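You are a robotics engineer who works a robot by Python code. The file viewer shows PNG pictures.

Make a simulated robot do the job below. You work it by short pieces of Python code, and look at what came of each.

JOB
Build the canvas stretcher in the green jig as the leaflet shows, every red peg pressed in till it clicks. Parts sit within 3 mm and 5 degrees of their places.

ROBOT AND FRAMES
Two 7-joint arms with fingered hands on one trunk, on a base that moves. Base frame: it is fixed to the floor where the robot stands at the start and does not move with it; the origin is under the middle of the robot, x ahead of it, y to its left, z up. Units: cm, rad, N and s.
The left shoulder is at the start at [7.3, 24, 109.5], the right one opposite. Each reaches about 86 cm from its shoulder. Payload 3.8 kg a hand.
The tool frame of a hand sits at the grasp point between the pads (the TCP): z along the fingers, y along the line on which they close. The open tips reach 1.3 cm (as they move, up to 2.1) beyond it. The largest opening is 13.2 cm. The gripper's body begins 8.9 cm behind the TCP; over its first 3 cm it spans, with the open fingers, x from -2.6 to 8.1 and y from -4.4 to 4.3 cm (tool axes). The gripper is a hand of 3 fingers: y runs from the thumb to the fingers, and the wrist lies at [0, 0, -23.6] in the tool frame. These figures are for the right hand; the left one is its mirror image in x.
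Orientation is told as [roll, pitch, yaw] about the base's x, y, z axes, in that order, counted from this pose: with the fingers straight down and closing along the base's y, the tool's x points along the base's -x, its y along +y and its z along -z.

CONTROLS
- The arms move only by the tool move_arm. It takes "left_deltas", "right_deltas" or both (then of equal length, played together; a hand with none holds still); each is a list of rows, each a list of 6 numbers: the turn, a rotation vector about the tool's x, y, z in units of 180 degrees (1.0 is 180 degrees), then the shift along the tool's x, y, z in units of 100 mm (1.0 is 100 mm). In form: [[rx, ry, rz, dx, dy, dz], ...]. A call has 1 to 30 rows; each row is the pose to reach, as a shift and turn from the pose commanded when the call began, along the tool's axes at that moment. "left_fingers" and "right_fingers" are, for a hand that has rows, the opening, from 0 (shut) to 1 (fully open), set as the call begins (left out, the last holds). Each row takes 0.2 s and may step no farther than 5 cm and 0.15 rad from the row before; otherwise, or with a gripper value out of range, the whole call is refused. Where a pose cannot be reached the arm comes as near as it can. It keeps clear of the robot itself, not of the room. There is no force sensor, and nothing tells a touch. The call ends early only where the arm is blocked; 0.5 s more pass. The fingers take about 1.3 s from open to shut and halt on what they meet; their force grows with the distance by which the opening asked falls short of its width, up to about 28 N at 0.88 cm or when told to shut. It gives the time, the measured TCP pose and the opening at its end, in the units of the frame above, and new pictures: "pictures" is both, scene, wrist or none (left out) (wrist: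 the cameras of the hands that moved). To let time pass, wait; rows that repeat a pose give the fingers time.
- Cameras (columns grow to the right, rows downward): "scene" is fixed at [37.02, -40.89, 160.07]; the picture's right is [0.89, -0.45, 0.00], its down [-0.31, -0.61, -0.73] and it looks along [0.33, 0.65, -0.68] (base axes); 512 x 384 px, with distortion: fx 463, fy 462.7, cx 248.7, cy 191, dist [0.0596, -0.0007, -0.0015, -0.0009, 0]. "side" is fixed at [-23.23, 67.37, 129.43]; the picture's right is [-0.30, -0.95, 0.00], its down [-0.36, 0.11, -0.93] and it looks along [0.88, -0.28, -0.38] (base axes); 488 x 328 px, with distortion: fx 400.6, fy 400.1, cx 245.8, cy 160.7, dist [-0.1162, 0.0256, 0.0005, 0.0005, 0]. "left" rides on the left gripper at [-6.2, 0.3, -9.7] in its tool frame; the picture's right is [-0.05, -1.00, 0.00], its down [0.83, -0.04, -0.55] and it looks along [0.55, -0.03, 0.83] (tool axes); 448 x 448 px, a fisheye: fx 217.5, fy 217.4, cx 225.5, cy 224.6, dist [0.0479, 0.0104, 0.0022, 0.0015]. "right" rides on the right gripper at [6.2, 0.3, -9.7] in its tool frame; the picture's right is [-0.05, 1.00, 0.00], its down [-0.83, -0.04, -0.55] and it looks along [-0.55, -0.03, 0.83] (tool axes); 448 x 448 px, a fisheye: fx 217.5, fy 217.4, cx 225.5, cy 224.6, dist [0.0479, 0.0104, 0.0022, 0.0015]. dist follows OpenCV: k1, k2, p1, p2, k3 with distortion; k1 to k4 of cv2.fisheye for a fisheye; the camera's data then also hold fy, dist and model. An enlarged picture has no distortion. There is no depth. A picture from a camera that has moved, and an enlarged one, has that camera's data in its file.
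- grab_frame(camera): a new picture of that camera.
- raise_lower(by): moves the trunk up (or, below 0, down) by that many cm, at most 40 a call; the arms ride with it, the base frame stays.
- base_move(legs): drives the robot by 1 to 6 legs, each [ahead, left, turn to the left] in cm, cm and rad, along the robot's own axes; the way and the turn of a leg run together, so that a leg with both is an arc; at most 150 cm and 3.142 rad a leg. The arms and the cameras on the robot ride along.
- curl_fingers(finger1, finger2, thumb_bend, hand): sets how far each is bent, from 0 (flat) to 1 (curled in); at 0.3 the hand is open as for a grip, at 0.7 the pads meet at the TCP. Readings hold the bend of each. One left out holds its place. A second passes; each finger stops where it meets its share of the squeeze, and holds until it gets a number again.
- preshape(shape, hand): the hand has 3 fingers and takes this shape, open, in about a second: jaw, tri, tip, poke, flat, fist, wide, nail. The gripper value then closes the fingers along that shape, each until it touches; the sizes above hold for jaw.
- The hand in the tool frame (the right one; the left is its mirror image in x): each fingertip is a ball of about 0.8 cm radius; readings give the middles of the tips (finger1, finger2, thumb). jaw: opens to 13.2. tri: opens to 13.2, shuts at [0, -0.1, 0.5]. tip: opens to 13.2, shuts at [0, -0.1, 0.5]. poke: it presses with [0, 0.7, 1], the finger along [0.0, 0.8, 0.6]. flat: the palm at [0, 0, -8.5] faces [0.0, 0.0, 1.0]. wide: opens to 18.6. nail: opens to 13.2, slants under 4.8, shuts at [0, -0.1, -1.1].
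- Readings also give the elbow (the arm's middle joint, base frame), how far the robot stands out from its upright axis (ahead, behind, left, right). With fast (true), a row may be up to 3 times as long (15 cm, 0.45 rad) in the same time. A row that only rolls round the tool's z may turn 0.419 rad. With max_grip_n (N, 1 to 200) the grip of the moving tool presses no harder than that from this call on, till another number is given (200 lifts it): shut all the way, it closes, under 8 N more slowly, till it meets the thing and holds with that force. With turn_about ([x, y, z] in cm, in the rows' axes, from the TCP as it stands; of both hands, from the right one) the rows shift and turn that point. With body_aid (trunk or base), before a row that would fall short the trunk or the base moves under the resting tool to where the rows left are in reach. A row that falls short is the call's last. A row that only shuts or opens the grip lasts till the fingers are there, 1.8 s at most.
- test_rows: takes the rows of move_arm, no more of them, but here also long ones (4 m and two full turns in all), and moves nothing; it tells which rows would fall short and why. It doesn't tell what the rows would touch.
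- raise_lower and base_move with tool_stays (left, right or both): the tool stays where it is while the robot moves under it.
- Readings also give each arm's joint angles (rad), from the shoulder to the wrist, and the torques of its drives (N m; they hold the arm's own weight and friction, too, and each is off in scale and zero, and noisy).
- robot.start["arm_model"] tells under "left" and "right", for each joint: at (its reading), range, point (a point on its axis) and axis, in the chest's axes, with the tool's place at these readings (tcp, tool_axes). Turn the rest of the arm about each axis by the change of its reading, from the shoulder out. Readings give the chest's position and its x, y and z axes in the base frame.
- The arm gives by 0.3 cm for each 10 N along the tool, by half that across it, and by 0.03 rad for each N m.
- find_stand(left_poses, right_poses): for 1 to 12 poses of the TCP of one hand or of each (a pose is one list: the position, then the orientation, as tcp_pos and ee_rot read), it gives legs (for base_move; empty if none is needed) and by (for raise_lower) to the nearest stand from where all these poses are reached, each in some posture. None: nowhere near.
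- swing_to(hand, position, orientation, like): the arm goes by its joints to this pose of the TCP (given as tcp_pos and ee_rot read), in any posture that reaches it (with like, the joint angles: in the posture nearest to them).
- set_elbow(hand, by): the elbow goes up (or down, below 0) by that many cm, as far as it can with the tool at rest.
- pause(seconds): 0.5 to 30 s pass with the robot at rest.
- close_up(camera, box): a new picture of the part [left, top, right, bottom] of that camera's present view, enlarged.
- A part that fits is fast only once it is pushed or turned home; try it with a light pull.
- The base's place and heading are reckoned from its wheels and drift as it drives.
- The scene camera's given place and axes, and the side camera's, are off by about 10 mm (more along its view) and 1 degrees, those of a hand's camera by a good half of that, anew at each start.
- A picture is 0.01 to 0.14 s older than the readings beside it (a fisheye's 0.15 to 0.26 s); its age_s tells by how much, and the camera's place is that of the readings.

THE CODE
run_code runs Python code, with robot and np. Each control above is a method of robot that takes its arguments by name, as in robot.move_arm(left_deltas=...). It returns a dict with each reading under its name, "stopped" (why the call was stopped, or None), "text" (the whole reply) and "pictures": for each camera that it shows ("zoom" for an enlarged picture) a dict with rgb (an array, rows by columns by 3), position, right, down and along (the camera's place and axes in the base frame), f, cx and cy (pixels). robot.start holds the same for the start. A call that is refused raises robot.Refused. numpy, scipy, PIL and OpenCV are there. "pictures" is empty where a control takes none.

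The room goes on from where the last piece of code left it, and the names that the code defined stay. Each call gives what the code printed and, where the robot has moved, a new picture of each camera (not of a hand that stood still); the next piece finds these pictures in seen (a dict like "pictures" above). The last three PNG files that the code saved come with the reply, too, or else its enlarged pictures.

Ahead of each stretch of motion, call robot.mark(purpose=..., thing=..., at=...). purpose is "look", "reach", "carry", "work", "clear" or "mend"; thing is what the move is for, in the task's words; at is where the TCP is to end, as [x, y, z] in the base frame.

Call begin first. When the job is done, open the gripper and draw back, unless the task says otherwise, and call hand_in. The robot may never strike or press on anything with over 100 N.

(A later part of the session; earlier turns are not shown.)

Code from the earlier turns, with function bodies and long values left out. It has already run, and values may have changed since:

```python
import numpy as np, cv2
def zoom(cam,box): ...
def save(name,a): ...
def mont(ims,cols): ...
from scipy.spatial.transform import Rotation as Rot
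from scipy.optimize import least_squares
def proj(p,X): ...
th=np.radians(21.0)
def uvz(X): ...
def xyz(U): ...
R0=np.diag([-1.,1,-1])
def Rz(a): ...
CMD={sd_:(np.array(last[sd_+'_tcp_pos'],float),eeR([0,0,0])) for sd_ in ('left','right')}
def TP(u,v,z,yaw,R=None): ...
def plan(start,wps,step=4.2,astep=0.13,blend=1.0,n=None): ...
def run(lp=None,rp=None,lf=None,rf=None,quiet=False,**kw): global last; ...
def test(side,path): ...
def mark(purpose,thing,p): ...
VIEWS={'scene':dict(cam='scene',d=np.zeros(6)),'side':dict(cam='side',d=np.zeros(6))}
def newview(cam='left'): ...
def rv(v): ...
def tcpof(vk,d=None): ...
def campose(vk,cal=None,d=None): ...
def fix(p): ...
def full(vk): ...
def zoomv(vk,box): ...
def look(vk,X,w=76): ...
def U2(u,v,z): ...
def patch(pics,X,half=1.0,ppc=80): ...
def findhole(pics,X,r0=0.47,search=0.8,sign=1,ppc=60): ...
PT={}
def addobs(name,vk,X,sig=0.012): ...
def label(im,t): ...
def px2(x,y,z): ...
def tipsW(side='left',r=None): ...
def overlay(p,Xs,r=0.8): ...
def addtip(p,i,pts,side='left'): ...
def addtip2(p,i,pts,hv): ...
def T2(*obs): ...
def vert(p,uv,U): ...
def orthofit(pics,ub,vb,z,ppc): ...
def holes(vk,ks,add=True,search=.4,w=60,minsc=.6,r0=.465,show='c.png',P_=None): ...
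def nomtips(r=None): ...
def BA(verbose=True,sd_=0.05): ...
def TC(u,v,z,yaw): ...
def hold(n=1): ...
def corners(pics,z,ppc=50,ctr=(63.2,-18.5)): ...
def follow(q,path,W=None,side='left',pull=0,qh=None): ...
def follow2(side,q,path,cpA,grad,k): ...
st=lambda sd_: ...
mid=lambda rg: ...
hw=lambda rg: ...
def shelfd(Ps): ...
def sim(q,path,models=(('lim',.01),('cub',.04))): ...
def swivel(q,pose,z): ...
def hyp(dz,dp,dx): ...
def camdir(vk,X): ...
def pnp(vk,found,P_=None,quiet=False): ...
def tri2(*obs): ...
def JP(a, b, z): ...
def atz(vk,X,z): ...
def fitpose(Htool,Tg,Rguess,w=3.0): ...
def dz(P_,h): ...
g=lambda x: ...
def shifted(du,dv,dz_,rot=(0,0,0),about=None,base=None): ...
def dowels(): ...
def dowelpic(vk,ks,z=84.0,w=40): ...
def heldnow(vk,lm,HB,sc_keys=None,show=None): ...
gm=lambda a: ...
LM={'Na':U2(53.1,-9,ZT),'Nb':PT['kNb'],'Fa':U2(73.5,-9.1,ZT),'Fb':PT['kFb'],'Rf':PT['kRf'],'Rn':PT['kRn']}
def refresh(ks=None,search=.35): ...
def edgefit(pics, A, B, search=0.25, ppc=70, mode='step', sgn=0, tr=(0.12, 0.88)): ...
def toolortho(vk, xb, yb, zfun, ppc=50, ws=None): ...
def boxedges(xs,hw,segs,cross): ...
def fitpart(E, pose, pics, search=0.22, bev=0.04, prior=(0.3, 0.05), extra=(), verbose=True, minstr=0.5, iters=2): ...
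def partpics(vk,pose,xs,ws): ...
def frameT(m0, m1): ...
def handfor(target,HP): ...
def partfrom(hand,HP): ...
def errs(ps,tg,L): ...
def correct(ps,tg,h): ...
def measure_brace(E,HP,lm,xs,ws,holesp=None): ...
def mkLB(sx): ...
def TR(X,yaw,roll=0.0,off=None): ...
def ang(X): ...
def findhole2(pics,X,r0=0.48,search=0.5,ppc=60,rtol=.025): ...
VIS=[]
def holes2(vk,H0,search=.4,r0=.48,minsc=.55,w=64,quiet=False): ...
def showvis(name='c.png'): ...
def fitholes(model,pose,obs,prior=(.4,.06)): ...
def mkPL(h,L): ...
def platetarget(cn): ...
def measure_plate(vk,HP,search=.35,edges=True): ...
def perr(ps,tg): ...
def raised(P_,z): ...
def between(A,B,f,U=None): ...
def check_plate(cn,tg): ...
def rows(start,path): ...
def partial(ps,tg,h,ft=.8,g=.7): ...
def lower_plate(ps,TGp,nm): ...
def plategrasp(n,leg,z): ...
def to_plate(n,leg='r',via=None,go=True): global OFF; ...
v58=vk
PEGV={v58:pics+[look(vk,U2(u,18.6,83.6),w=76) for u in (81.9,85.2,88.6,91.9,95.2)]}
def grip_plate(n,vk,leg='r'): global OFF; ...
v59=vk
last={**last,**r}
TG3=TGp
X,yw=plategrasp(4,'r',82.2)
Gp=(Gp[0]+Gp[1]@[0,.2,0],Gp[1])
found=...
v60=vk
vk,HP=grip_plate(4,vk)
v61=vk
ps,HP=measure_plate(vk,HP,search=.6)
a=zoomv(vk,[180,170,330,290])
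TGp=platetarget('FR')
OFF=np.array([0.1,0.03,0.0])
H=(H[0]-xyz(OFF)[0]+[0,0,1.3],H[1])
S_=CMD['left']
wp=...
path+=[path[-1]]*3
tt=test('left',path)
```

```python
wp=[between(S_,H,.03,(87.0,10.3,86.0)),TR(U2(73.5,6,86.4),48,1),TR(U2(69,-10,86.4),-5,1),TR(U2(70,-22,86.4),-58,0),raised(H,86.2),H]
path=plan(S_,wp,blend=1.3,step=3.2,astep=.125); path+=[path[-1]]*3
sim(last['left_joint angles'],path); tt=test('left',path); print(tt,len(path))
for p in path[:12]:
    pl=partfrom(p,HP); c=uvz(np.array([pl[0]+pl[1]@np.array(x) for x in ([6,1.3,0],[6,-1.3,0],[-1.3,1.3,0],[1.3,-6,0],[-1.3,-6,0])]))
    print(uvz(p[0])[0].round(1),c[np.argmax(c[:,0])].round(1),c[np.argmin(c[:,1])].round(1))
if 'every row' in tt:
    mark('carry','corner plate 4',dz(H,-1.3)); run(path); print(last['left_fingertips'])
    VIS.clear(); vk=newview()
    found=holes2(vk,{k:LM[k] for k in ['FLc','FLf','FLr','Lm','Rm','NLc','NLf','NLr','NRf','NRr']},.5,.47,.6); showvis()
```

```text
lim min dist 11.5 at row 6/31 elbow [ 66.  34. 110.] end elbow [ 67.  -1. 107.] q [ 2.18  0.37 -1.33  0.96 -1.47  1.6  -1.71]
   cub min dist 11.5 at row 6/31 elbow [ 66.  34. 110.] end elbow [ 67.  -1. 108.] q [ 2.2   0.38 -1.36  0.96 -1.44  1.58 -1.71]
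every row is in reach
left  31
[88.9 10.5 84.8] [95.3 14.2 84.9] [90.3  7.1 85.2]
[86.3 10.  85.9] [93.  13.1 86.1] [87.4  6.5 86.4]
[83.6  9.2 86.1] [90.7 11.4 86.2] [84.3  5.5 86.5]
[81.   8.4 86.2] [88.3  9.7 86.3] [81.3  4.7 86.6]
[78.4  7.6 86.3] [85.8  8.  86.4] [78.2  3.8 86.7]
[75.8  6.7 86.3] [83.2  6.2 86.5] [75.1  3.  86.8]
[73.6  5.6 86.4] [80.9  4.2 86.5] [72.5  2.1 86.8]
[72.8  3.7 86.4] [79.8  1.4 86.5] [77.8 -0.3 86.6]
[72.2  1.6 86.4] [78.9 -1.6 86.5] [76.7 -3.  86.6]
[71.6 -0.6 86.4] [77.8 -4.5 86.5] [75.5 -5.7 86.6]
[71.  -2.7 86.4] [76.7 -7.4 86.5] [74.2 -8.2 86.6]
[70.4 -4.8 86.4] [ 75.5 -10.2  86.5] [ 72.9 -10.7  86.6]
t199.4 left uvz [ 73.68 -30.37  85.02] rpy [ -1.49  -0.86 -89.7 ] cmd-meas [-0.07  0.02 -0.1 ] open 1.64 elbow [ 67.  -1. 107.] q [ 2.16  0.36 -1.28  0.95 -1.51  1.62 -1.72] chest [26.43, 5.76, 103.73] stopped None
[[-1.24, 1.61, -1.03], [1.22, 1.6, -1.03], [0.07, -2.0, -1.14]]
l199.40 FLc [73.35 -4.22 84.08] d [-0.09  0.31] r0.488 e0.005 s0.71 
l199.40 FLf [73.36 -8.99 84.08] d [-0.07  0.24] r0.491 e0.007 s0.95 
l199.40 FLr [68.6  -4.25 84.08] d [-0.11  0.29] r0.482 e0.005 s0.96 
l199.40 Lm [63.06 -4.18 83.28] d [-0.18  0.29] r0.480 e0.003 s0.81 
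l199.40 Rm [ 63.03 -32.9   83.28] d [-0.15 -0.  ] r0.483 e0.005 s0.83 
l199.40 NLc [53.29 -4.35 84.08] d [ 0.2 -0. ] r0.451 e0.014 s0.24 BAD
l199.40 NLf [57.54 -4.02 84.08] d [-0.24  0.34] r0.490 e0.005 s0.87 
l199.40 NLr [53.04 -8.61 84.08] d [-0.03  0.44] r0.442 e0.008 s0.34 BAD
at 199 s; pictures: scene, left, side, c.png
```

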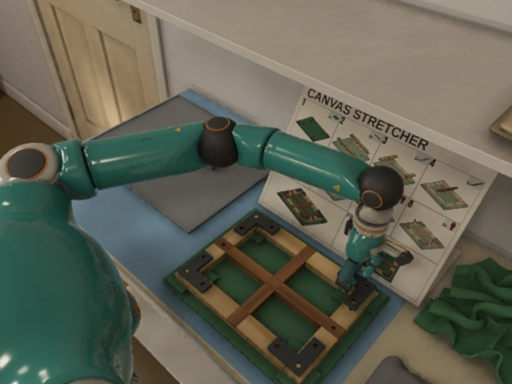

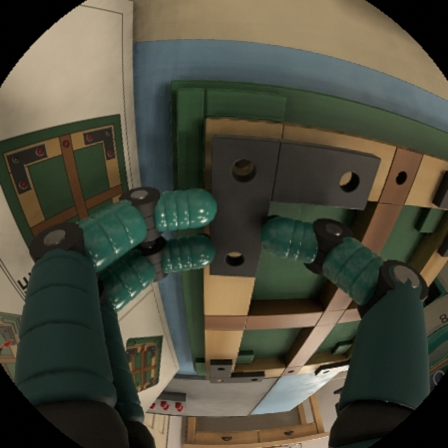

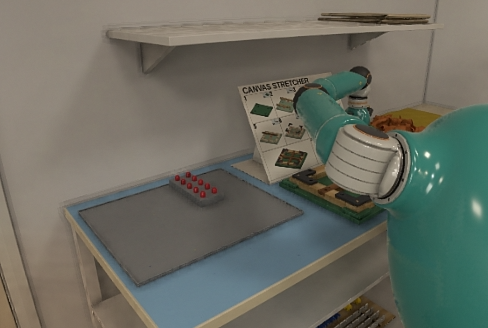

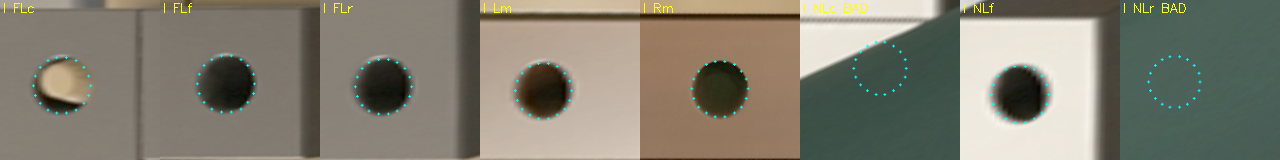

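```python
found.pop('FLc',None); pnp(vk,found,LM); VIS.clear()
ps,HP=measure_plate(vk,HP,search=.5); perr(ps,TGp); showvis()
```

```text
pnp l199.40 res {'FLf': 0.002, 'FLr': 0.003, 'Lm': 0.013, 'Rm': 0.002, 'NLf': 0.012} 
   true [ 73.73 -30.35  84.93] true-cmd [0.12 0.   0.01] rot [-0.07 -0.05  0.05]
l199.40 c [ 73.52 -32.95  85.39] d [ 0.07 -0.  ] r0.496 e0.003 s0.58 BAD
l199.40 f [ 68.59 -32.87  85.39] d [-0.15  0.08] r0.522 e0.010 s0.82 
l199.40 r [ 73.5  -28.24  85.39] d [0.06 0.01] r0.494 e0.009 s0.78 
scene c [ 73.57 -32.96  85.39] d [ 0.13 -0.01] r0.458 e0.005 s0.79 
scene f [ 69.04 -32.91  85.39] d [0.3  0.04] r0.465 e0.004 s0.68 
scene r [ 72.93 -27.71  85.39] d [-0.52  0.54] r0.437 e0.014 s0.13 BAD
plate [ 73.52 -32.98  85.47] rot [   0.45   -2.99 -179.9 ] +- [0.01 0.01 0.02] [0.27 0.39 0.15] res [0.01 0.   0.   0.01]
l199.40 x-1.3:-0.00 x-1.3:-0.00 x-1.3:-0.00 x-1.3:-0.01 x6.0:0.00 x6.0:-0.00 y-1@-1:0.00 y-1@0:-0.00 y-1@1:-0.00 y-1@3:0.03 y-1@4:-0.01 x1.3:0.04 x1.3:0.06 x1.3:0.02
scene x-1.3:0.00 x-1.3:-0.00 x-1.3:-0.00 y-1@-1:0.06 y-1@0:0.01 y-1@1:-0.04 y-1@3:0.01 y-1@4:0.01
part at [ 73.53 -32.98  85.45] rot [   0.5    -3.03 -179.9 ] +- [0.   0.01 0.01] [0.12 0.17 0.09] extra 0.019267203926775167
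  in hand [-2.63 -0.22 -0.47] [ 3.08 -0.42 -0.15]
  errors {'c': [0.11, -0.06, 1.38], 'f': [0.12, -0.07, 1.62], 'r': [0.1, -0.06, 1.34]} rot [-0.5   3.03  0.16]
at 199 s; pictures: c.png
```

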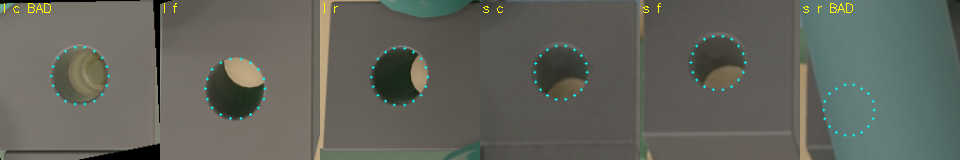

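```python
mark('work','corner plate 4 onto the far-right dowel',partial(ps,TGp,0))
A_=partial(ps,TGp,1.0,ft=.9); run([between(CMD['left'],A_,.6),A_,A_]); print(last['left_fingertips'])
VIS.clear(); vk=newview()
found=holes2(vk,{k:LM[k] for k in ['FLf','FLr','Lm','Rm','NLf']},.5,.47,.6,quiet=True); pnp(vk,found,LM)
ps,HP=measure_plate(vk,HP,search=.4); perr(ps,TGp); showvis()
```

```text
t200.1 left uvz [ 73.58 -30.32  84.65] rpy [  0.97  -0.46 -89.81] cmd-meas [-0.02  0.02 -0.08] open 1.64 elbow [ 67.  -1. 107.] q [ 2.16  0.37 -1.3   0.99 -1.54  1.61 -1.68] chest [26.43, 5.76, 103.73] stopped None
[[-1.24, 1.61, -1.03], [1.22, 1.6, -1.03], [0.07, -2.0, -1.14]]
pnp l200.10 res {'FLf': 0.012, 'FLr': 0.01, 'Lm': 0.005, 'Rm': 0.009, 'NLf': 0.022} 
   true [ 73.67 -30.28  84.65] true-cmd [0.1  0.03 0.07] rot [-0.16  0.32  0.09]
l200.10 c [ 73.44 -32.9   85.14] d [-0.    0.01] r0.489 e0.003 s0.94 
l200.10 f [ 68.72 -32.89  85.19] d [-0.02  0.02] r0.494 e0.005 s0.81 
l200.10 r [ 73.43 -28.2   85.13] d [-0.01  0.02] r0.491 e0.004 s0.83 
scene c [ 73.52 -32.9   85.14] d [0.08 0.01] r0.466 e0.004 s0.82 
scene f [ 68.8  -32.91  85.19] d [ 0.06 -0.  ] r0.478 e0.005 s0.69 
scene r [ 73.88 -28.64  85.13] d [ 0.43 -0.43] r0.465 e0.008 s0.25 BAD
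plate [ 73.45 -32.92  85.22] rot [   0.76   -0.52 -179.9 ] +- [0.01 0.01 0.02] [0.27 0.38 0.15] res [0.01 0.02 0.01 0.01 0.  ]
l200.10 x-1.3:-0.00 x-1.3:0.01 x-1.3:0.02 x-1.3:0.03 x6.0:0.02 x6.0:0.02 y-1@-1:0.01 y-1@0:-0.00 y-1@1:0.01 y-1@3:0.03 y-1@4:-0.01 x1.3:-0.05 x1.3:-0.05 x1.3:0.03
scene x-1.3:-0.01 x-1.3:-0.01 x-1.3:0.00 y-1@-1:-0.01 y-1@0:-0.01 y-1@1:-0.08 y-1@3:0.01 y-1@4:-0.00
part at [ 73.45 -32.92  85.23] rot [   0.79   -0.23 -179.91] +- [0.01 0.01 0.01] [0.14 0.24 0.1 ] extra 0.01790681169569963
  in hand [-2.65 -0.21 -0.56] [-0.44 -0.65 -0.11]
  errors {'c': [0.03, -0.01, 1.15], 'f': [0.03, -0.02, 1.17], 'r': [0.02, -0.01, 1.09]} rot [-0.79  0.23  0.14]
at 200 s; pictures: scene, left, side, c.png
```

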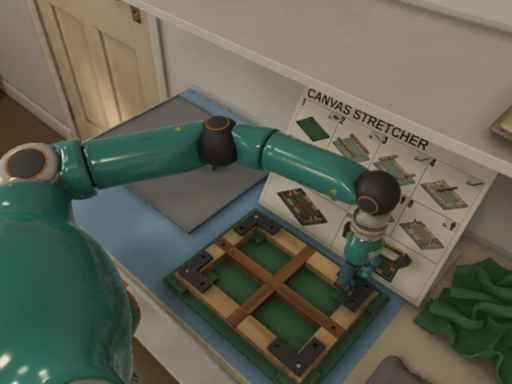

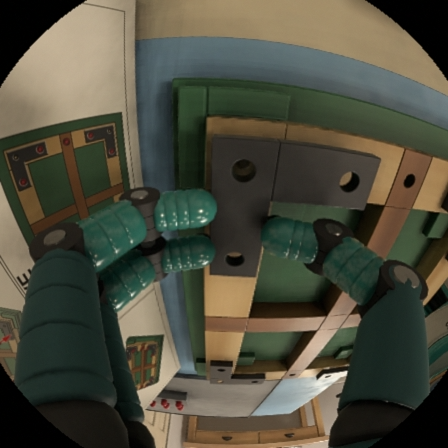

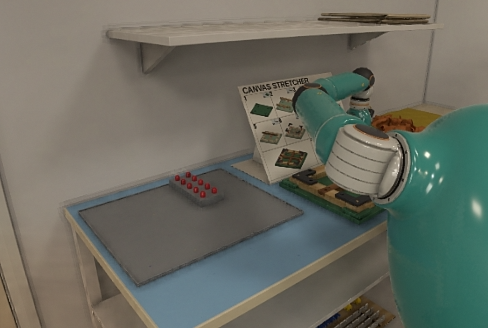

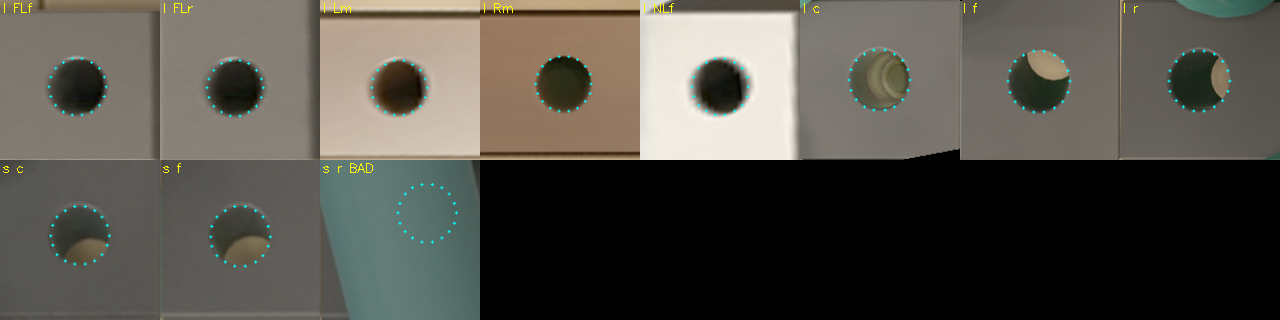

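```python
A_=partial(ps,TGp,1.0,ft=.6)
run([A_,dz(A_,-.2),dz(A_,-.45),dz(A_,-.7),dz(A_,-.95),dz(A_,-1.07)]); print(last['left_fingertips'])
VIS.clear(); vk=newview()
found=holes2(vk,{k:LM[k] for k in ['FLf','FLr','Lm','Rm','NLf']},.5,.47,.6,quiet=True); pnp(vk,found,LM)
ps,HP=measure_plate(vk,HP,search=.4); perr(ps,TGp); showvis()
```

```text
t201.5 left uvz [ 73.7  -30.32  83.66] rpy [  1.38  -0.11 -89.81] cmd-meas [-0.15  0.02 -0.29] open 1.64 elbow [ 67.  -1. 106.] q [ 2.15  0.37 -1.31  1.   -1.55  1.6  -1.68] chest [26.4, 5.77, 103.74] stopped None
[[-1.24, 1.61, -1.03], [1.22, 1.6, -1.03], [0.07, -2.0, -1.14]]
pnp l201.50 res {'FLf': 0.005, 'FLr': 0.001, 'Lm': 0.013, 'Rm': 0.005, 'NLf': 0.019} 
   true [ 73.67 -30.25  83.59] true-cmd [0.12 0.05 0.22] rot [-0.18 -0.07  0.3 ]
l201.50 c [ 73.43 -32.9   84.15] d [-0.02  0.  ] r0.482 e0.004 s0.80 
l201.50 f [ 68.77 -32.9   84.12] d [0.01 0.02] r0.490 e0.004 s0.98 
l201.50 r [ 73.42 -28.2   84.12] d [-0.01 -0.  ] r0.486 e0.004 s0.95 
scene c [ 73.41 -32.87  84.15] d [-0.04  0.03] r0.472 e0.005 s0.76 
scene f [ 68.71 -32.89  84.12] d [-0.04  0.03] r0.474 e0.004 s0.89 
scene r [ 73.87 -28.65  84.12] d [ 0.44 -0.46] r0.437 e0.011 s0.27 BAD
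plate [ 73.43 -32.87  84.11] rot [   0.3     0.28 -179.85] +- [0.01 0.01 0.02] [0.27 0.38 0.14] res [0.02 0.   0.   0.01 0.01]
l201.50 x-1.3:-0.01 x-1.3:0.04 x-1.3:0.04 x-1.3:0.01 x6.0:0.01 x6.0:0.01 y-1@-1:0.01 y-1@0:-0.00 y-1@1:0.00 y-1@3:-0.03 y-1@4:-0.05 x1.3:0.01 x1.3:0.01 x1.3:0.03
scene x-1.3:-0.03 x-1.3:0.01 y-1@-1:-0.00 y-1@0:-0.00 y-1@1:0.01 y-1@3:0.01 y-1@4:0.01
part at [ 73.44 -32.87  84.11] rot [   0.34    0.41 -179.92] +- [0.   0.01 0.01] [0.13 0.2  0.09] extra 0.014152643866097492
  in hand [-2.62 -0.23 -0.52] [-0.12 -0.01  0.08]
  errors {'c': [0.01, 0.05, 0.03], 'f': [0.01, 0.04, -0.0], 'r': [0.0, 0.05, 0.0]} rot [-0.34 -0.41  0.13]
at 202 s; pictures: scene, left, side, c.png
```

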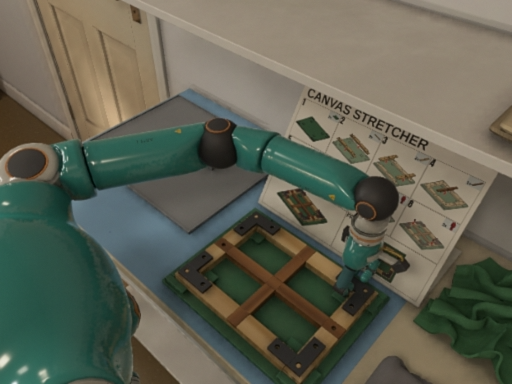

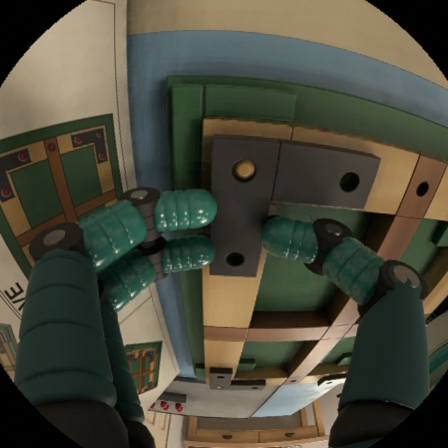

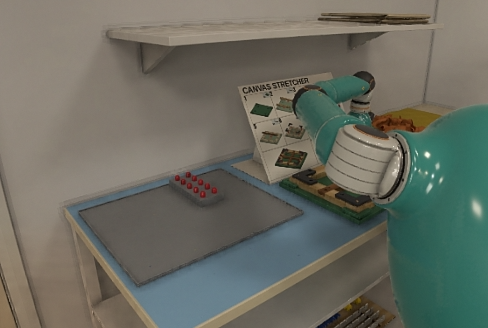

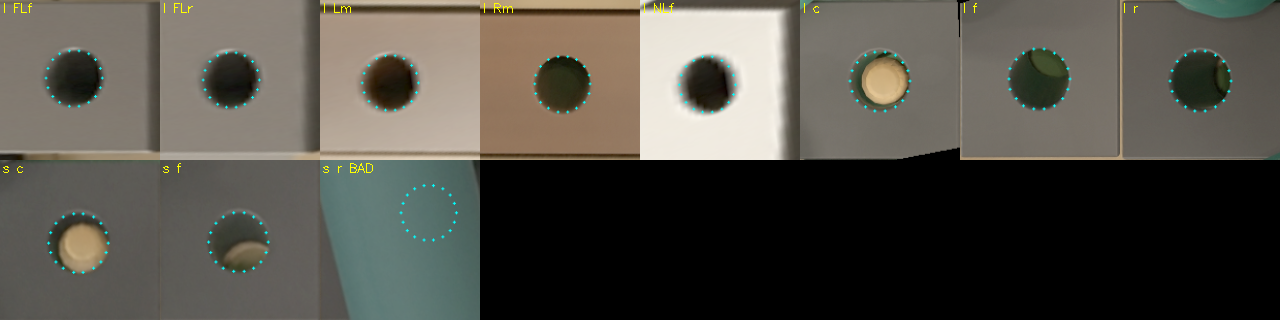

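```python
TG4=TGp
PEGV['scene']=[look('scene',U2(u,20.4,83.6),w=w) for u,w in ((85,60),(92,60),(88.5,86))]
PEGV['side']=[look('side',U2(88.5,20.4,83.2),w=82)]
save('a.png',np.hstack([cv2.resize(PEGV['scene'][2]['rgb'],(720,540)),cv2.resize(PEGV['side'][0]['rgb'],(803,540))]))
a=zoom('scene',[352,180,432,240]); b=zoom('scene',[395,200,475,260]); c=zoomv(vk,[0,110,130,240])
save('b.png',np.hstack([cv2.resize(a['rgb'],(560,420)),cv2.resize(b['rgb'],(560,420)),cv2.resize(c['rgb'],(420,420))]))
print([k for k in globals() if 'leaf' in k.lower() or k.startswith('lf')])
import glob; print([f for f in glob.glob('*.png') if 'zoom' not in f][:50])
```

```text
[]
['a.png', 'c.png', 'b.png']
at 202 s; pictures: a.png, b.png
```

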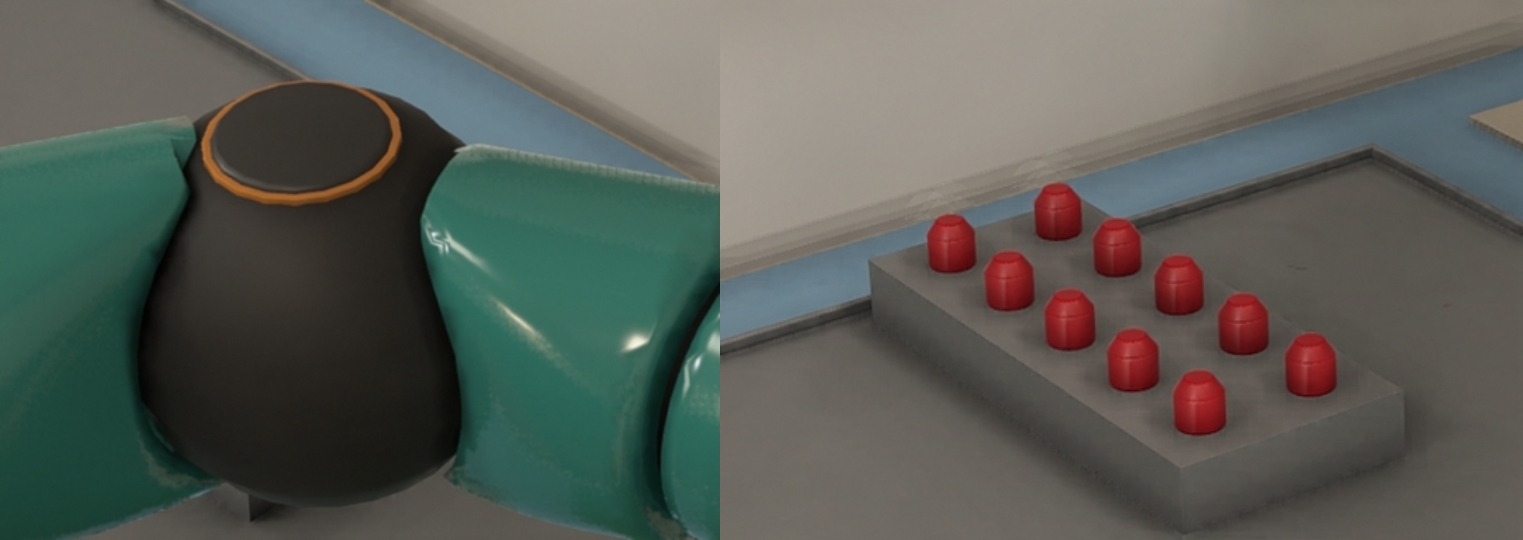

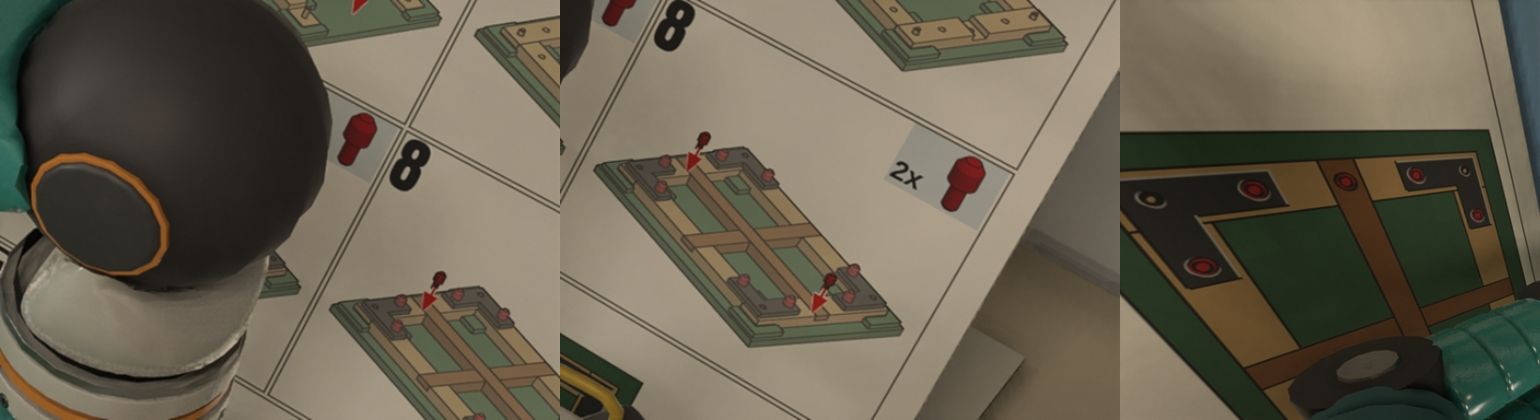

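```python
from scipy.spatial import ConvexHull
def redness(im):
    f=im.astype(float); return (f[...,0]-np.maximum(f[...,1],f[...,2]))/(f.sum(2)/3+12)
def rededges(p,thr=None):
    g=cv2.GaussianBlur(redness(p['rgb']).astype(np.float32),(0,0),1.0)
    m=(g>(thr or .62)).astype(np.uint8); cs,_=cv2.findContours(m,cv2.RETR_EXTERNAL,cv2.CHAIN_APPROX_NONE)
    H,W=g.shape; out=[]
    for c in cs:
        c=c[:,0].astype(float)
        if len(c)>40: out.append(c[(c[:,0]>2)&(c[:,0]<W-3)&(c[:,1]>2)&(c[:,1]<H-3)])
    return np.concatenate(out) if out else np.zeros((0,2))
AN=np.linspace(0,2*np.pi,48,endpoint=False); CI=np.c_[np.cos(AN),np.sin(AN),0*AN]
def hullpts(rings,X,Rm=np.eye(3)):
    return np.concatenate([X+(CI*r+[0,0,z])@Rm.T for r,z in rings])
def sdist(q,P3,pts):
    uv=proj(q,P3); e=ConvexHull(uv).equations; return (pts@e[:,:2].T+e[:,2]).max(1)
pegs0={'%s%d'%(r,i):U2(u,v,84.1) for r,v in (('a',18.6),('b',22.2)) for i,u in enumerate((81.9,85.2,88.6,91.9,95.2))}
p=PEGV[v58][0]; g=redness(p['rgb']); print(np.percentile(g,[5,50,90,95,99]))
vis=[]
for vk_ in (v58,v60,'side'):
    for p in PEGV[vk_][:6]:
        q=fix(p); im=p['rgb'].copy()
        for x in rededges(p): im[int(x[1]),int(x[0])]=(0,255,255)
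        for k,X in pegs0.items():
            if (X-q['position'])@q['along']>1:
                for x in proj(q,hullpts([(.4,0),(.7,-.5),(.7,-1.5)],X)):
                    if np.abs(x).max()<2000: cv2.circle(im,(int(x[0]),int(x[1])),1,(255,255,0),-1)
        vis.append(cv2.resize(im,(330,330)))
save('c.png',mont(vis,4))
```

```text
[0.05 0.07 1.17 1.38 1.49]
at 202 s; pictures: c.png
```

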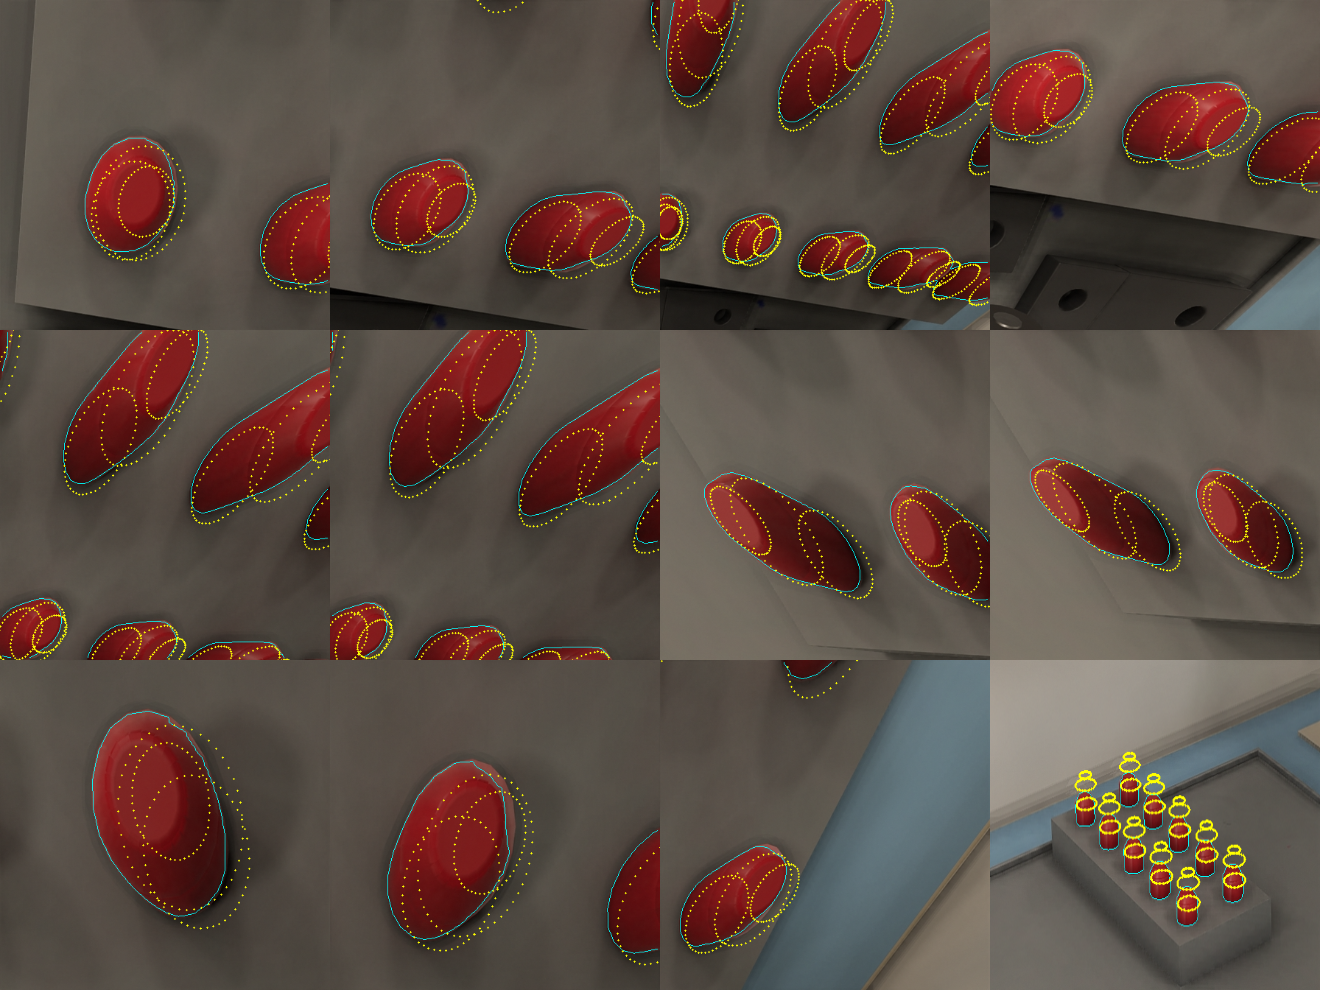

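```python
PK=list(pegs0); EDG=[]
for vk_ in (v58,v59,v60,v61,'side'):
    for p in PEGV[vk_]:
        e=rededges(p,.55)[::5]
        if len(e): EDG.append((vk_,p,e))
free=[v59,v61,'side']
def unpack(x):
    P_={k:U2(x[2*i],x[2*i+1],x[20]) for i,k in enumerate(PK)}
    rings=[(x[21],0),(x[22],-x[23]),(x[22],-x[24])]
    return P_,rings,{v:x[25+3*i:28+3*i] for i,v in enumerate(free)}
x=np.r_[np.array([uvz(pegs0[k])[0][:2]+[-.08,.08] for k in PK]).ravel(),84.1,.4,.66,.5,1.45,np.zeros(6),0,0,1.3]
QS=[fix(p) for _,p,_ in EDG]
def assign(x,lim):
    P_,rings,sh=unpack(x); A=[]
    for (vk_,p,e),q in zip(EDG,QS):
        q=dict(q); q['position']=q['position']+sh.get(vk_,0); ds={}
        for k,X in P_.items():
            dd=X-q['position']; dep=dd@q['along']
            if dep>.3*np.linalg.norm(dd): ds[k]=sdist(q,hullpts(rings,X),e)*np.linalg.norm(dd)/q['f']
        ks=list(ds); M=np.array([ds[k] for k in ks]); j=np.argmin(np.abs(M),0); ok=(np.abs(M).min(0)<lim)&(M.min(0)>-lim)
        A.append({k:e[(j==i)&ok] for i,k in enumerate(ks) if ((j==i)&ok).sum()>5})
    return A
def resid(x,A):
    P_,rings,sh=unpack(x); r=[]
    for (vk_,p,e),q,a in zip(EDG,QS,A):
        q=dict(q); q['position']=q['position']+sh.get(vk_,0)
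        for k,pts in a.items():
            dd=P_[k]-q['position']; dep=dd@q['along']
            r.append(sdist(q,hullpts(rings,P_[k]),pts)*dep/q['f']/(.03 if vk_=='side' else .015))
    return np.r_[np.concatenate(r),x[25:31]/.1,x[31:]/2]
for lim in (.4,.15,.08):
    A=assign(x,lim); so=least_squares(resid,x,args=(A,),loss='soft_l1',max_nfev=8); x=so.x
    print(lim,np.sqrt(np.mean(so.fun**2)),x[20:].round(3))
PEG,RINGS,_=unpack(x)
for k in PK: print(k,uvz(PEG[k])[0].round(3))
```

```text
0.4 2.419971319869908 [84.07  0.36  0.69  0.51  1.46  0.08 -0.07 -0.07  0.19  0.01 -0.01 -0.01 -0.01  1.29]
0.15 0.9728172133263459 [84.07  0.37  0.68  0.45  1.42  0.12 -0.06 -0.15  0.1  -0.01 -0.06 -0.02 -0.05  1.28]
0.08 0.7453348280125048 [84.03  0.41  0.68  0.41  1.36  0.12 -0.05 -0.17  0.07 -0.01 -0.07  0.   -0.    0.  ]
a0 [81.72 18.68 84.03]
a1 [85.02 18.69 84.03]
a2 [88.32 18.7  84.03]
a3 [91.62 18.7  84.03]
a4 [94.92 18.7  84.03]
b0 [81.72 22.29 84.03]
b1 [85.02 22.3  84.03]
b2 [88.32 22.3  84.03]
b3 [11243.05 10759.32    84.03]
b4 [94.92 22.3  84.03]
at 202 s; pictures: none, as the robot has not moved
```

```python
PEG={'%s%d'%(r,i):U2(81.72+3.3*i,v,84.03) for r,v in (('a',18.695),('b',22.295)) for i in range(5)}
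RINGS=[(.40,0),(.68,-.41),(.68,-1.40)]
S_=CMD['left']; E_=TP(71.3,-27.0,87.0,-90)
mark('clear','corner plate 4',E_)
run(hold(2),lf=0.28,quiet=True); print(last['left_opening'])
path=plan(S_,[raised(S_,85.8),E_],step=2.5,blend=1.0); print([uvz(p[0])[0].round(1).tolist() for p in path])
run(path)
r=robot.preshape(shape='jaw',hand='left'); last={**last,**r}; print(r['stopped'],last['left_fingertips'],last['left_opening'])
VIS.clear(); f=check_plate('FR',TG4); showvis()
```

```text
3.71
[[73.5, -30.3, 84.3], [73.2, -29.8, 85.9], [72.2, -28.4, 86.5], [71.6, -27.4, 86.9], [71.3, -27.0, 87.0]]
t204.6 left uvz [ 71.33 -27.03  87.05] rpy [ -0.11  -0.29 -90.04] cmd-meas [-0.03  0.03 -0.05] open 3.71 elbow [ 69.   3. 108.] q [ 2.16  0.5  -1.27  1.25 -1.5   1.65 -1.56] chest [26.43, 5.76, 103.73] stopped None
None [[-1.19, 7.3, 0.6], [1.22, 7.28, 0.49], [0.0, -7.31, 0.52]] 13.02
scene c [ 73.46 -32.85  84.08] d [0.04 0.07] r0.472 e0.005 s0.75 
scene f [ 68.74 -32.87  84.08] d [0.02 0.04] r0.473 e0.003 s0.86 
scene r [ 73.44 -28.15  84.08] d [0.01 0.07] r0.470 e0.003 s0.90
at 205 s; pictures: scene, left, side, c.png
```

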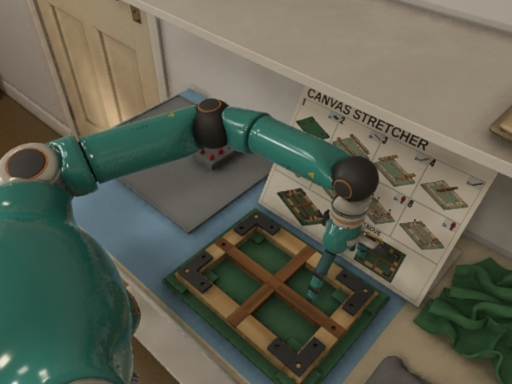

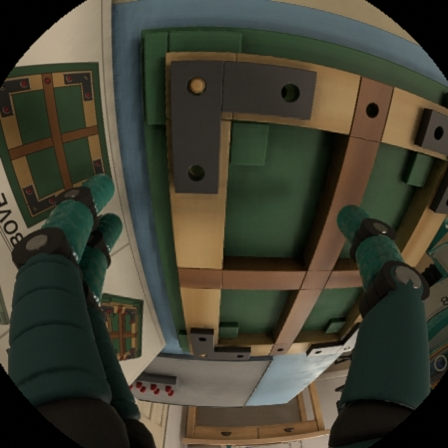

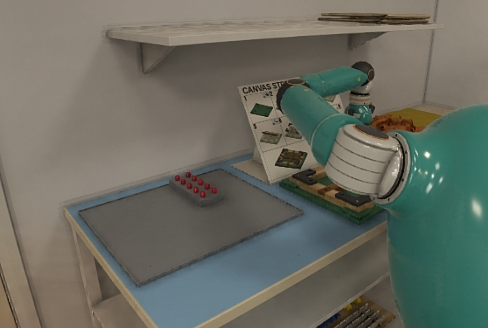

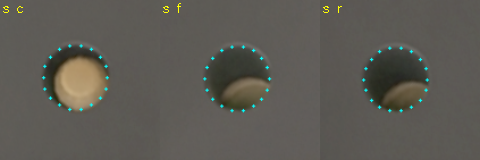

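```python
S_=CMD['left']
p1=plan(S_,[TP(72.5,-2,87,-90),TP(81.5,18.7,86.6,-90),TP(81.5,18.7,84.7,-90)])
q=sim(last['left_joint angles'],p1,models=(('lim',.003),))[0]; print(test('left',p1))
for tgt in [(53,-9.1),(57.8,-4.4),(53,-28.1),(68.7,-4.5)]:
    p2=plan(p1[-1],[TP(81.5,18.7,87.5,-90),TP(66,2,88.5,-90),TP(tgt[0],tgt[1],88.5,-90),TP(tgt[0],tgt[1],85.8,-90)])
    print(tgt); sim(q,p2,models=(('lim',.003),('cub',.04)))
p3=plan(p1[-1],[TP(81.5,18.7,87,-90),TP(94.7,22.3,87,-90),TP(94.7,22.3,84.3,-90)]); sim(q,p3,models=(('lim',.003),))
```

```text
lim min dist 11.3 at row 11/14 elbow [ 61.  39. 111.] end elbow [ 61.  40. 110.] q [ 1.74  1.75 -1.2   1.84 -1.37  1.48 -2.25]
every row is in reach
left 
(53, -9.1)
   lim min dist 10.3 at row 4/13 elbow [ 64.  37. 111.] end elbow [ 71.  14. 109.] q [ 2.11  0.87 -1.22  2.37 -1.39  1.56 -0.81]
   cub min dist 10.3 at row 4/13 elbow [ 64.  37. 110.] end elbow [ 71.  14. 110.] q [ 2.12  0.88 -1.24  2.37 -1.38  1.55 -0.81]
(57.8, -4.4)
   lim min dist 10.3 at row 4/11 elbow [ 64.  36. 110.] end elbow [ 71.  22. 109.] q [ 2.02  1.11 -1.18  2.4  -1.38  1.58 -1.02]
   cub min dist 10.3 at row 4/11 elbow [ 64.  36. 110.] end elbow [ 71.  22. 109.] q [ 2.03  1.12 -1.19  2.4  -1.38  1.57 -1.02]
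(53, -28.1)
   lim min dist 10.3 at row 4/17 elbow [ 64.  37. 111.] end elbow [ 66.  -1. 109.] q [ 2.23  0.37 -1.3   1.65 -1.44  1.58 -1.01]
   cub min dist 10.3 at row 4/17 elbow [ 64.  37. 110.] end elbow [ 66.  -1. 110.] q [ 2.26  0.38 -1.33  1.65 -1.42  1.55 -1.01]
(68.7, -4.5)
   lim min dist 10.3 at row 4/11 elbow [ 63.  37. 111.] end elbow [ 70.  25. 108.] q [ 1.96  1.2  -1.18  2.1  -1.42  1.61 -1.42]
   cub min dist 10.3 at row 4/11 elbow [ 63.  37. 110.] end elbow [ 70.  25. 108.] q [ 1.97  1.2  -1.19  2.1  -1.42  1.6  -1.42]
   lim min dist 11.3 at row 1/7 elbow [ 62.  39. 110.] end elbow [ 67.  33. 107.] q [ 1.79  1.44 -1.21  1.12 -1.46  1.59 -2.67]
at 205 s; pictures: scene, side
```

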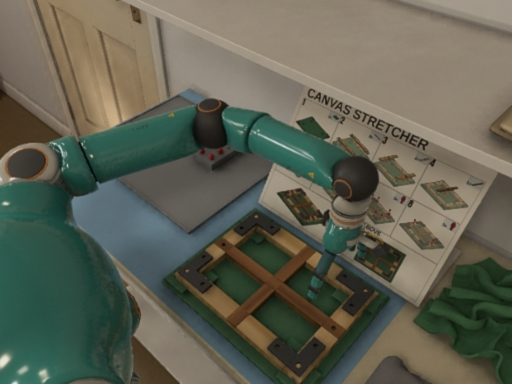

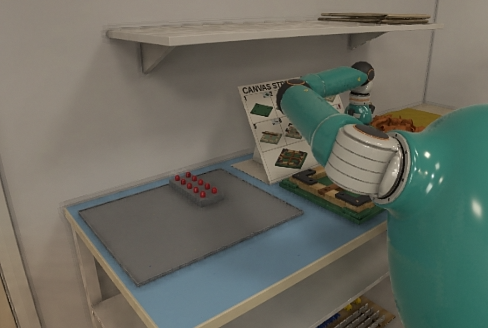

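```python
CY=0.2; YAW=-90; LFP=0.121
def pegpose(X,ztcp,yaw=None,cy=None):
    G_=TR(np.r_[X[:2],ztcp],YAW if yaw is None else yaw); return (G_[0]-G_[1]@[0,CY if cy is None else cy,0],G_[1])
OFF=np.array([0.12,0.15,0.0])
Gp=pegpose(PEG['a0'],84.85)
path=plan(CMD['left'],[TP(72.5,-2,87,-90),raised(Gp,86.8),Gp],blend=1.1); path+=[path[-1]]*2
for p in path: print(uvz(p[0])[0].round(1),end=' ')
mark('reach','red peg 1',dz(Gp,-.5)); run(path,lf=LFP,max_grip_n=16); print(last['left_fingertips'])
vk=newview()
a=zoomv(vk,[150,130,330,310]); b=look('side',U2(81.7,18.7,84),w=82); c=look('scene',U2(81.7,18.7,84),w=86)
save('c.png',np.hstack([cv2.resize(a['rgb'],(500,500)),cv2.resize(b['rgb'],(744,500)),cv2.resize(c['rgb'],(667,500))]))
```

```text
[ 71.4 -25.   87. ] [ 71.6 -21.   87. ] [ 71.8 -17.1  87. ] [ 72.  -13.1  87. ] [72.2 -9.1 87. ] [72.4 -5.1 87. ] [72.9 -1.2 87. ] [74.4  2.4 87. ] [76.   6.1 86.9] [77.6  9.7 86.9] [79.2 13.4 86.9] [80.7 17.  86.7] [81.3 18.4 85.7] [81.4 18.5 84.8] [81.4 18.5 84.8] [81.4 18.5 84.8] t208.8 left uvz [81.55 18.69 84.87] rpy [ -0.23  -0.17 -90.04] cmd-meas [-0.15 -0.14 -0.02] open 1.54 elbow [ 60.  40. 110.] q [ 1.66  1.74 -1.12  1.83 -1.38  1.5  -2.25] chest [26.43, 5.82, 104.0] stopped None
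[[-1.23, 1.64, 0.48], [1.16, 1.67, 0.47], [-0.05, -1.66, 0.39]]
at 209 s; pictures: scene, left, side, c.png
```

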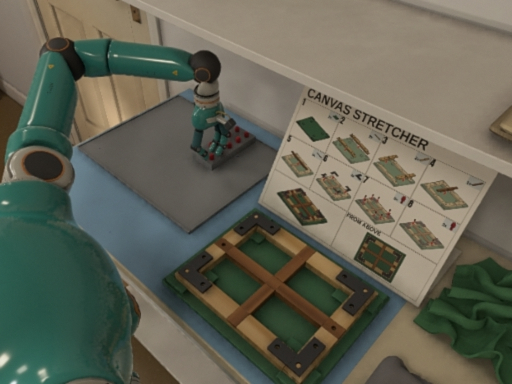

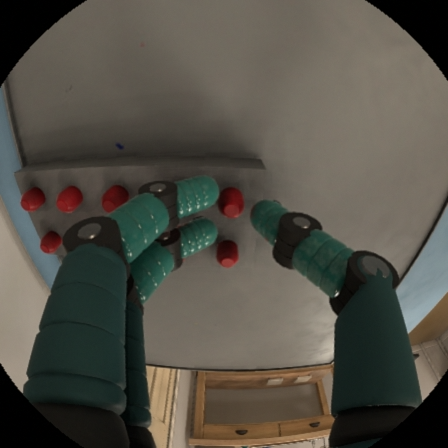

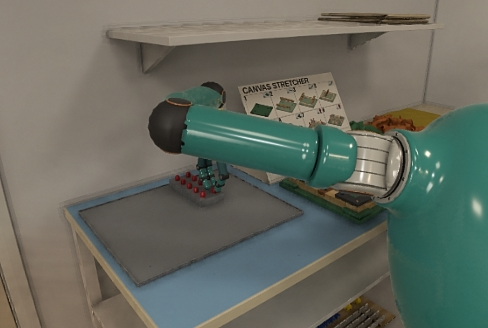

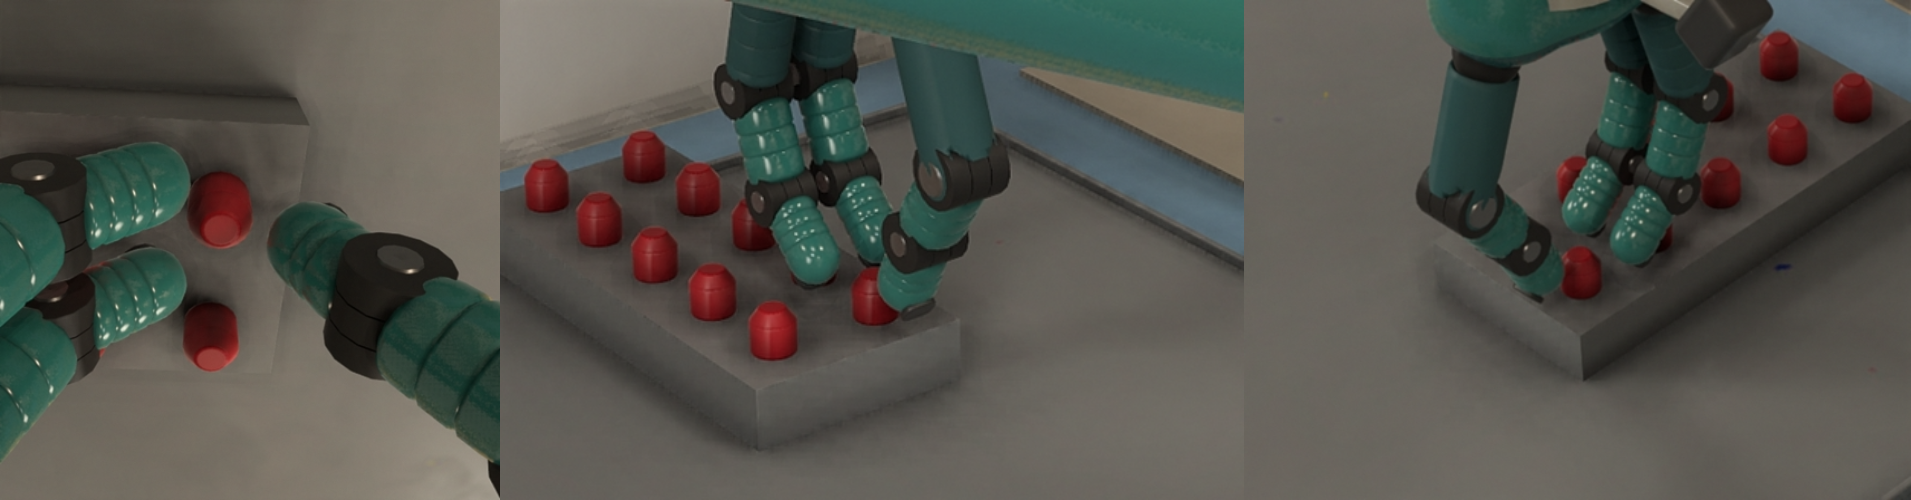

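```python
from scipy.ndimage import map_coordinates
def rededges2(p,thr=.6,step=3):
    im=p['rgb']; g=cv2.GaussianBlur(redness(im).astype(np.float32),(0,0),1.0); f=cv2.GaussianBlur(im.astype(np.float32),(0,0),1.0)
    m=(g>thr).astype(np.uint8); cs,_=cv2.findContours(m,cv2.RETR_EXTERNAL,cv2.CHAIN_APPROX_NONE); H,W=g.shape
    cs=[c[:,0].astype(float) for c in cs if len(c)>25]
    if not cs: return np.zeros((0,2))
    c=np.concatenate(cs)[::step]; c=c[(c[:,0]>9)&(c[:,0]<W-10)&(c[:,1]>9)&(c[:,1]<H-10)]
    gs=cv2.GaussianBlur(m.astype(np.float32),(0,0),2.5); gy,gx=np.gradient(gs); I=lambda A,x:map_coordinates(A,[x[:,1],x[:,0]],order=1,mode='nearest')
    n=-np.c_[I(gx,c),I(gy,c)]; n/=np.linalg.norm(n,axis=1)[:,None]+1e-9
    out=np.c_[[I(f[...,k],c+6*n) for k in range(3)]].T; inn=np.c_[[I(f[...,k],c-5*n) for k in range(3)]].T
    keep=~(out[:,1]-out[:,0]>4)
    # half way between the inner and the outer colour
    ts=np.linspace(-5,6,23); dv=inn-out; pr=np.array([((np.c_[[I(f[...,k],c+t*n) for k in range(3)]].T-out)*dv).sum(1)/((dv*dv).sum(1)+1e-6) for t in ts]).T
    j=np.clip(np.argmax(pr<.5,1),1,22); a=pr[np.arange(len(c)),j-1]; b=pr[np.arange(len(c)),j]; t=ts[j-1]+.5*np.clip((a-.5)/(a-b+1e-9),0,1)
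    return (c+t[:,None]*n)[keep]
def qd(p,d=None):
    q=dict(p); o,R=campose(p['view'],None,d) if d is not None else campose(p['view']); q['position']=o; q['right'],q['down'],q['along']=R.T; return q
def draw(p,hulls,pts=None,size=300):
    q=fix(p); im=p['rgb'].copy()
    for P3 in hulls:
        uv=proj(q,P3); cv2.polylines(im,[(uv[ConvexHull(uv).vertices]*16).astype(np.int32)],True,(255,255,0),1,cv2.LINE_AA,4)
    if pts is not None:
        for x in pts: cv2.circle(im,(int(round(x[0])),int(round(x[1]))),1,(0,255,255),-1)
    return im
def pegterms(vk,pegs,w=64):
    T_=[]; q0=full(vk)
    for k,X in pegs.items():
        dd=X-q0['position']; 
        if dd@q0['along']<.35*np.linalg.norm(dd): continue
        p=look(vk,X-[0,0,.7],w); e=rededges2(p)
        if len(e)<15: continue
        q=fix(p); s=(dd@q['along'])/q['f']; ds=sdist(q,hullpts(RINGS,X),e)*s; e=e[np.abs(ds)<.4]
        if len(e)>=15: T_.append([k,p,e,s,X])
    return T_
def pnp2(vk,pegs,found={},P_=None,show=True):
    V=VIEWS[vk]; T_=pegterms(vk,pegs); ks=list(found); t0=V['cmd'][0]+xyz(OFF)[0]
    if ks: dirs=np.array([camdir(vk,found[k]) for k in ks]); XX=np.array([P_[k] for k in ks])
    def f(x,sg):
        t,T=tcpof(vk,x); r=[sdist(qd(p,x),hullpts(RINGS,X),e)*s/sg for k,p,e,s,X in T_]
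        if ks: o,R=campose(vk,None,x); r.append((np.cross((XX-o)@R,dirs)/.015).ravel()*2.5)
        r=np.concatenate(r); r=np.sign(r)*np.sqrt(np.log1p(r*r))*.45
        return np.r_[r,x[:3]/.003,x[3:]/.15,(t-t0)/.15,Rot.from_matrix(T@V['cmd'][1].T).as_rotvec()/.004]
    x=V['d']
    for sg in (.08,.03,.015): so=least_squares(f,x,args=(sg,),max_nfev=15,x_scale=[.003]*3+[.1]*3); x=so.x
    V['d']=x; t,T=tcpof(vk); sd=np.sqrt(np.diag(np.linalg.inv(so.jac.T@so.jac)))
    info={k:(len(e),round(float(np.median(np.abs(sdist(fix(p),hullpts(RINGS,X),e)*s))),3)) for k,p,e,s,X in T_}
    print('pnp',vk,info,'\n   true',uvz(t)[0],'true-cmd',uvz(t-V['cmd'][0])[0],'rot',np.degrees(Rz(-th)@Rot.from_matrix(T@V['cmd'][1].T).as_rotvec()),'+-',sd[3:])
    if show:
        for k,p,e,s,X in T_: VIS.append(label(cv2.resize(draw(p,[hullpts(RINGS,X)],e),(160,160),interpolation=cv2.INTER_AREA),k))
VIS.clear(); pnp2(vk,PEG); showvis()
t,T=tcpof(vk); print('peg in tool',T.T@(PEG['a0']-t)); print(uvz(t+np.array(last['left_fingertips'])@T.T))
zs=look('side',U2(80.2,18.7,83.7),w=40); zc=look('scene',U2(81.7,18.7,84),w=44)
def marks(p,Xs):
    q=fix(p); im=cv2.resize(p['rgb'],None,fx=1.6,fy=1.6)
    for X in Xs:
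        u=proj(q,X)[0]*1.6+.3; r=.8*q['f']/((X-q['position'])@q['along'])*1.6; cv2.circle(im,(int(u[0]),int(u[1])),int(r),(255,255,0),1)
    return im
tips=t+np.array(last['left_fingertips'])@T.T
save('a.png',marks(zs,tips)); save('b.png',marks(zc,tips))
```

```text
pnp l208.80 {'a0': (195, 0.007), 'a2': (111, 0.011), 'a3': (139, 0.006), 'a4': (98, 0.011), 'b0': (169, 0.006), 'b4': (83, 0.01)} 
   true [81.64 18.76 84.77] true-cmd [ 0.24  0.22 -0.08] rot [-0.07  0.03 -0.14] +- [0.01 0.01 0.01]
peg in tool [-0.06  0.08  0.74]
[[83.28 17.53 84.29]
 [83.31 19.92 84.3 ]
 [79.98 18.71 84.38]]
at 209 s; pictures: c.png, a.png, b.png
```

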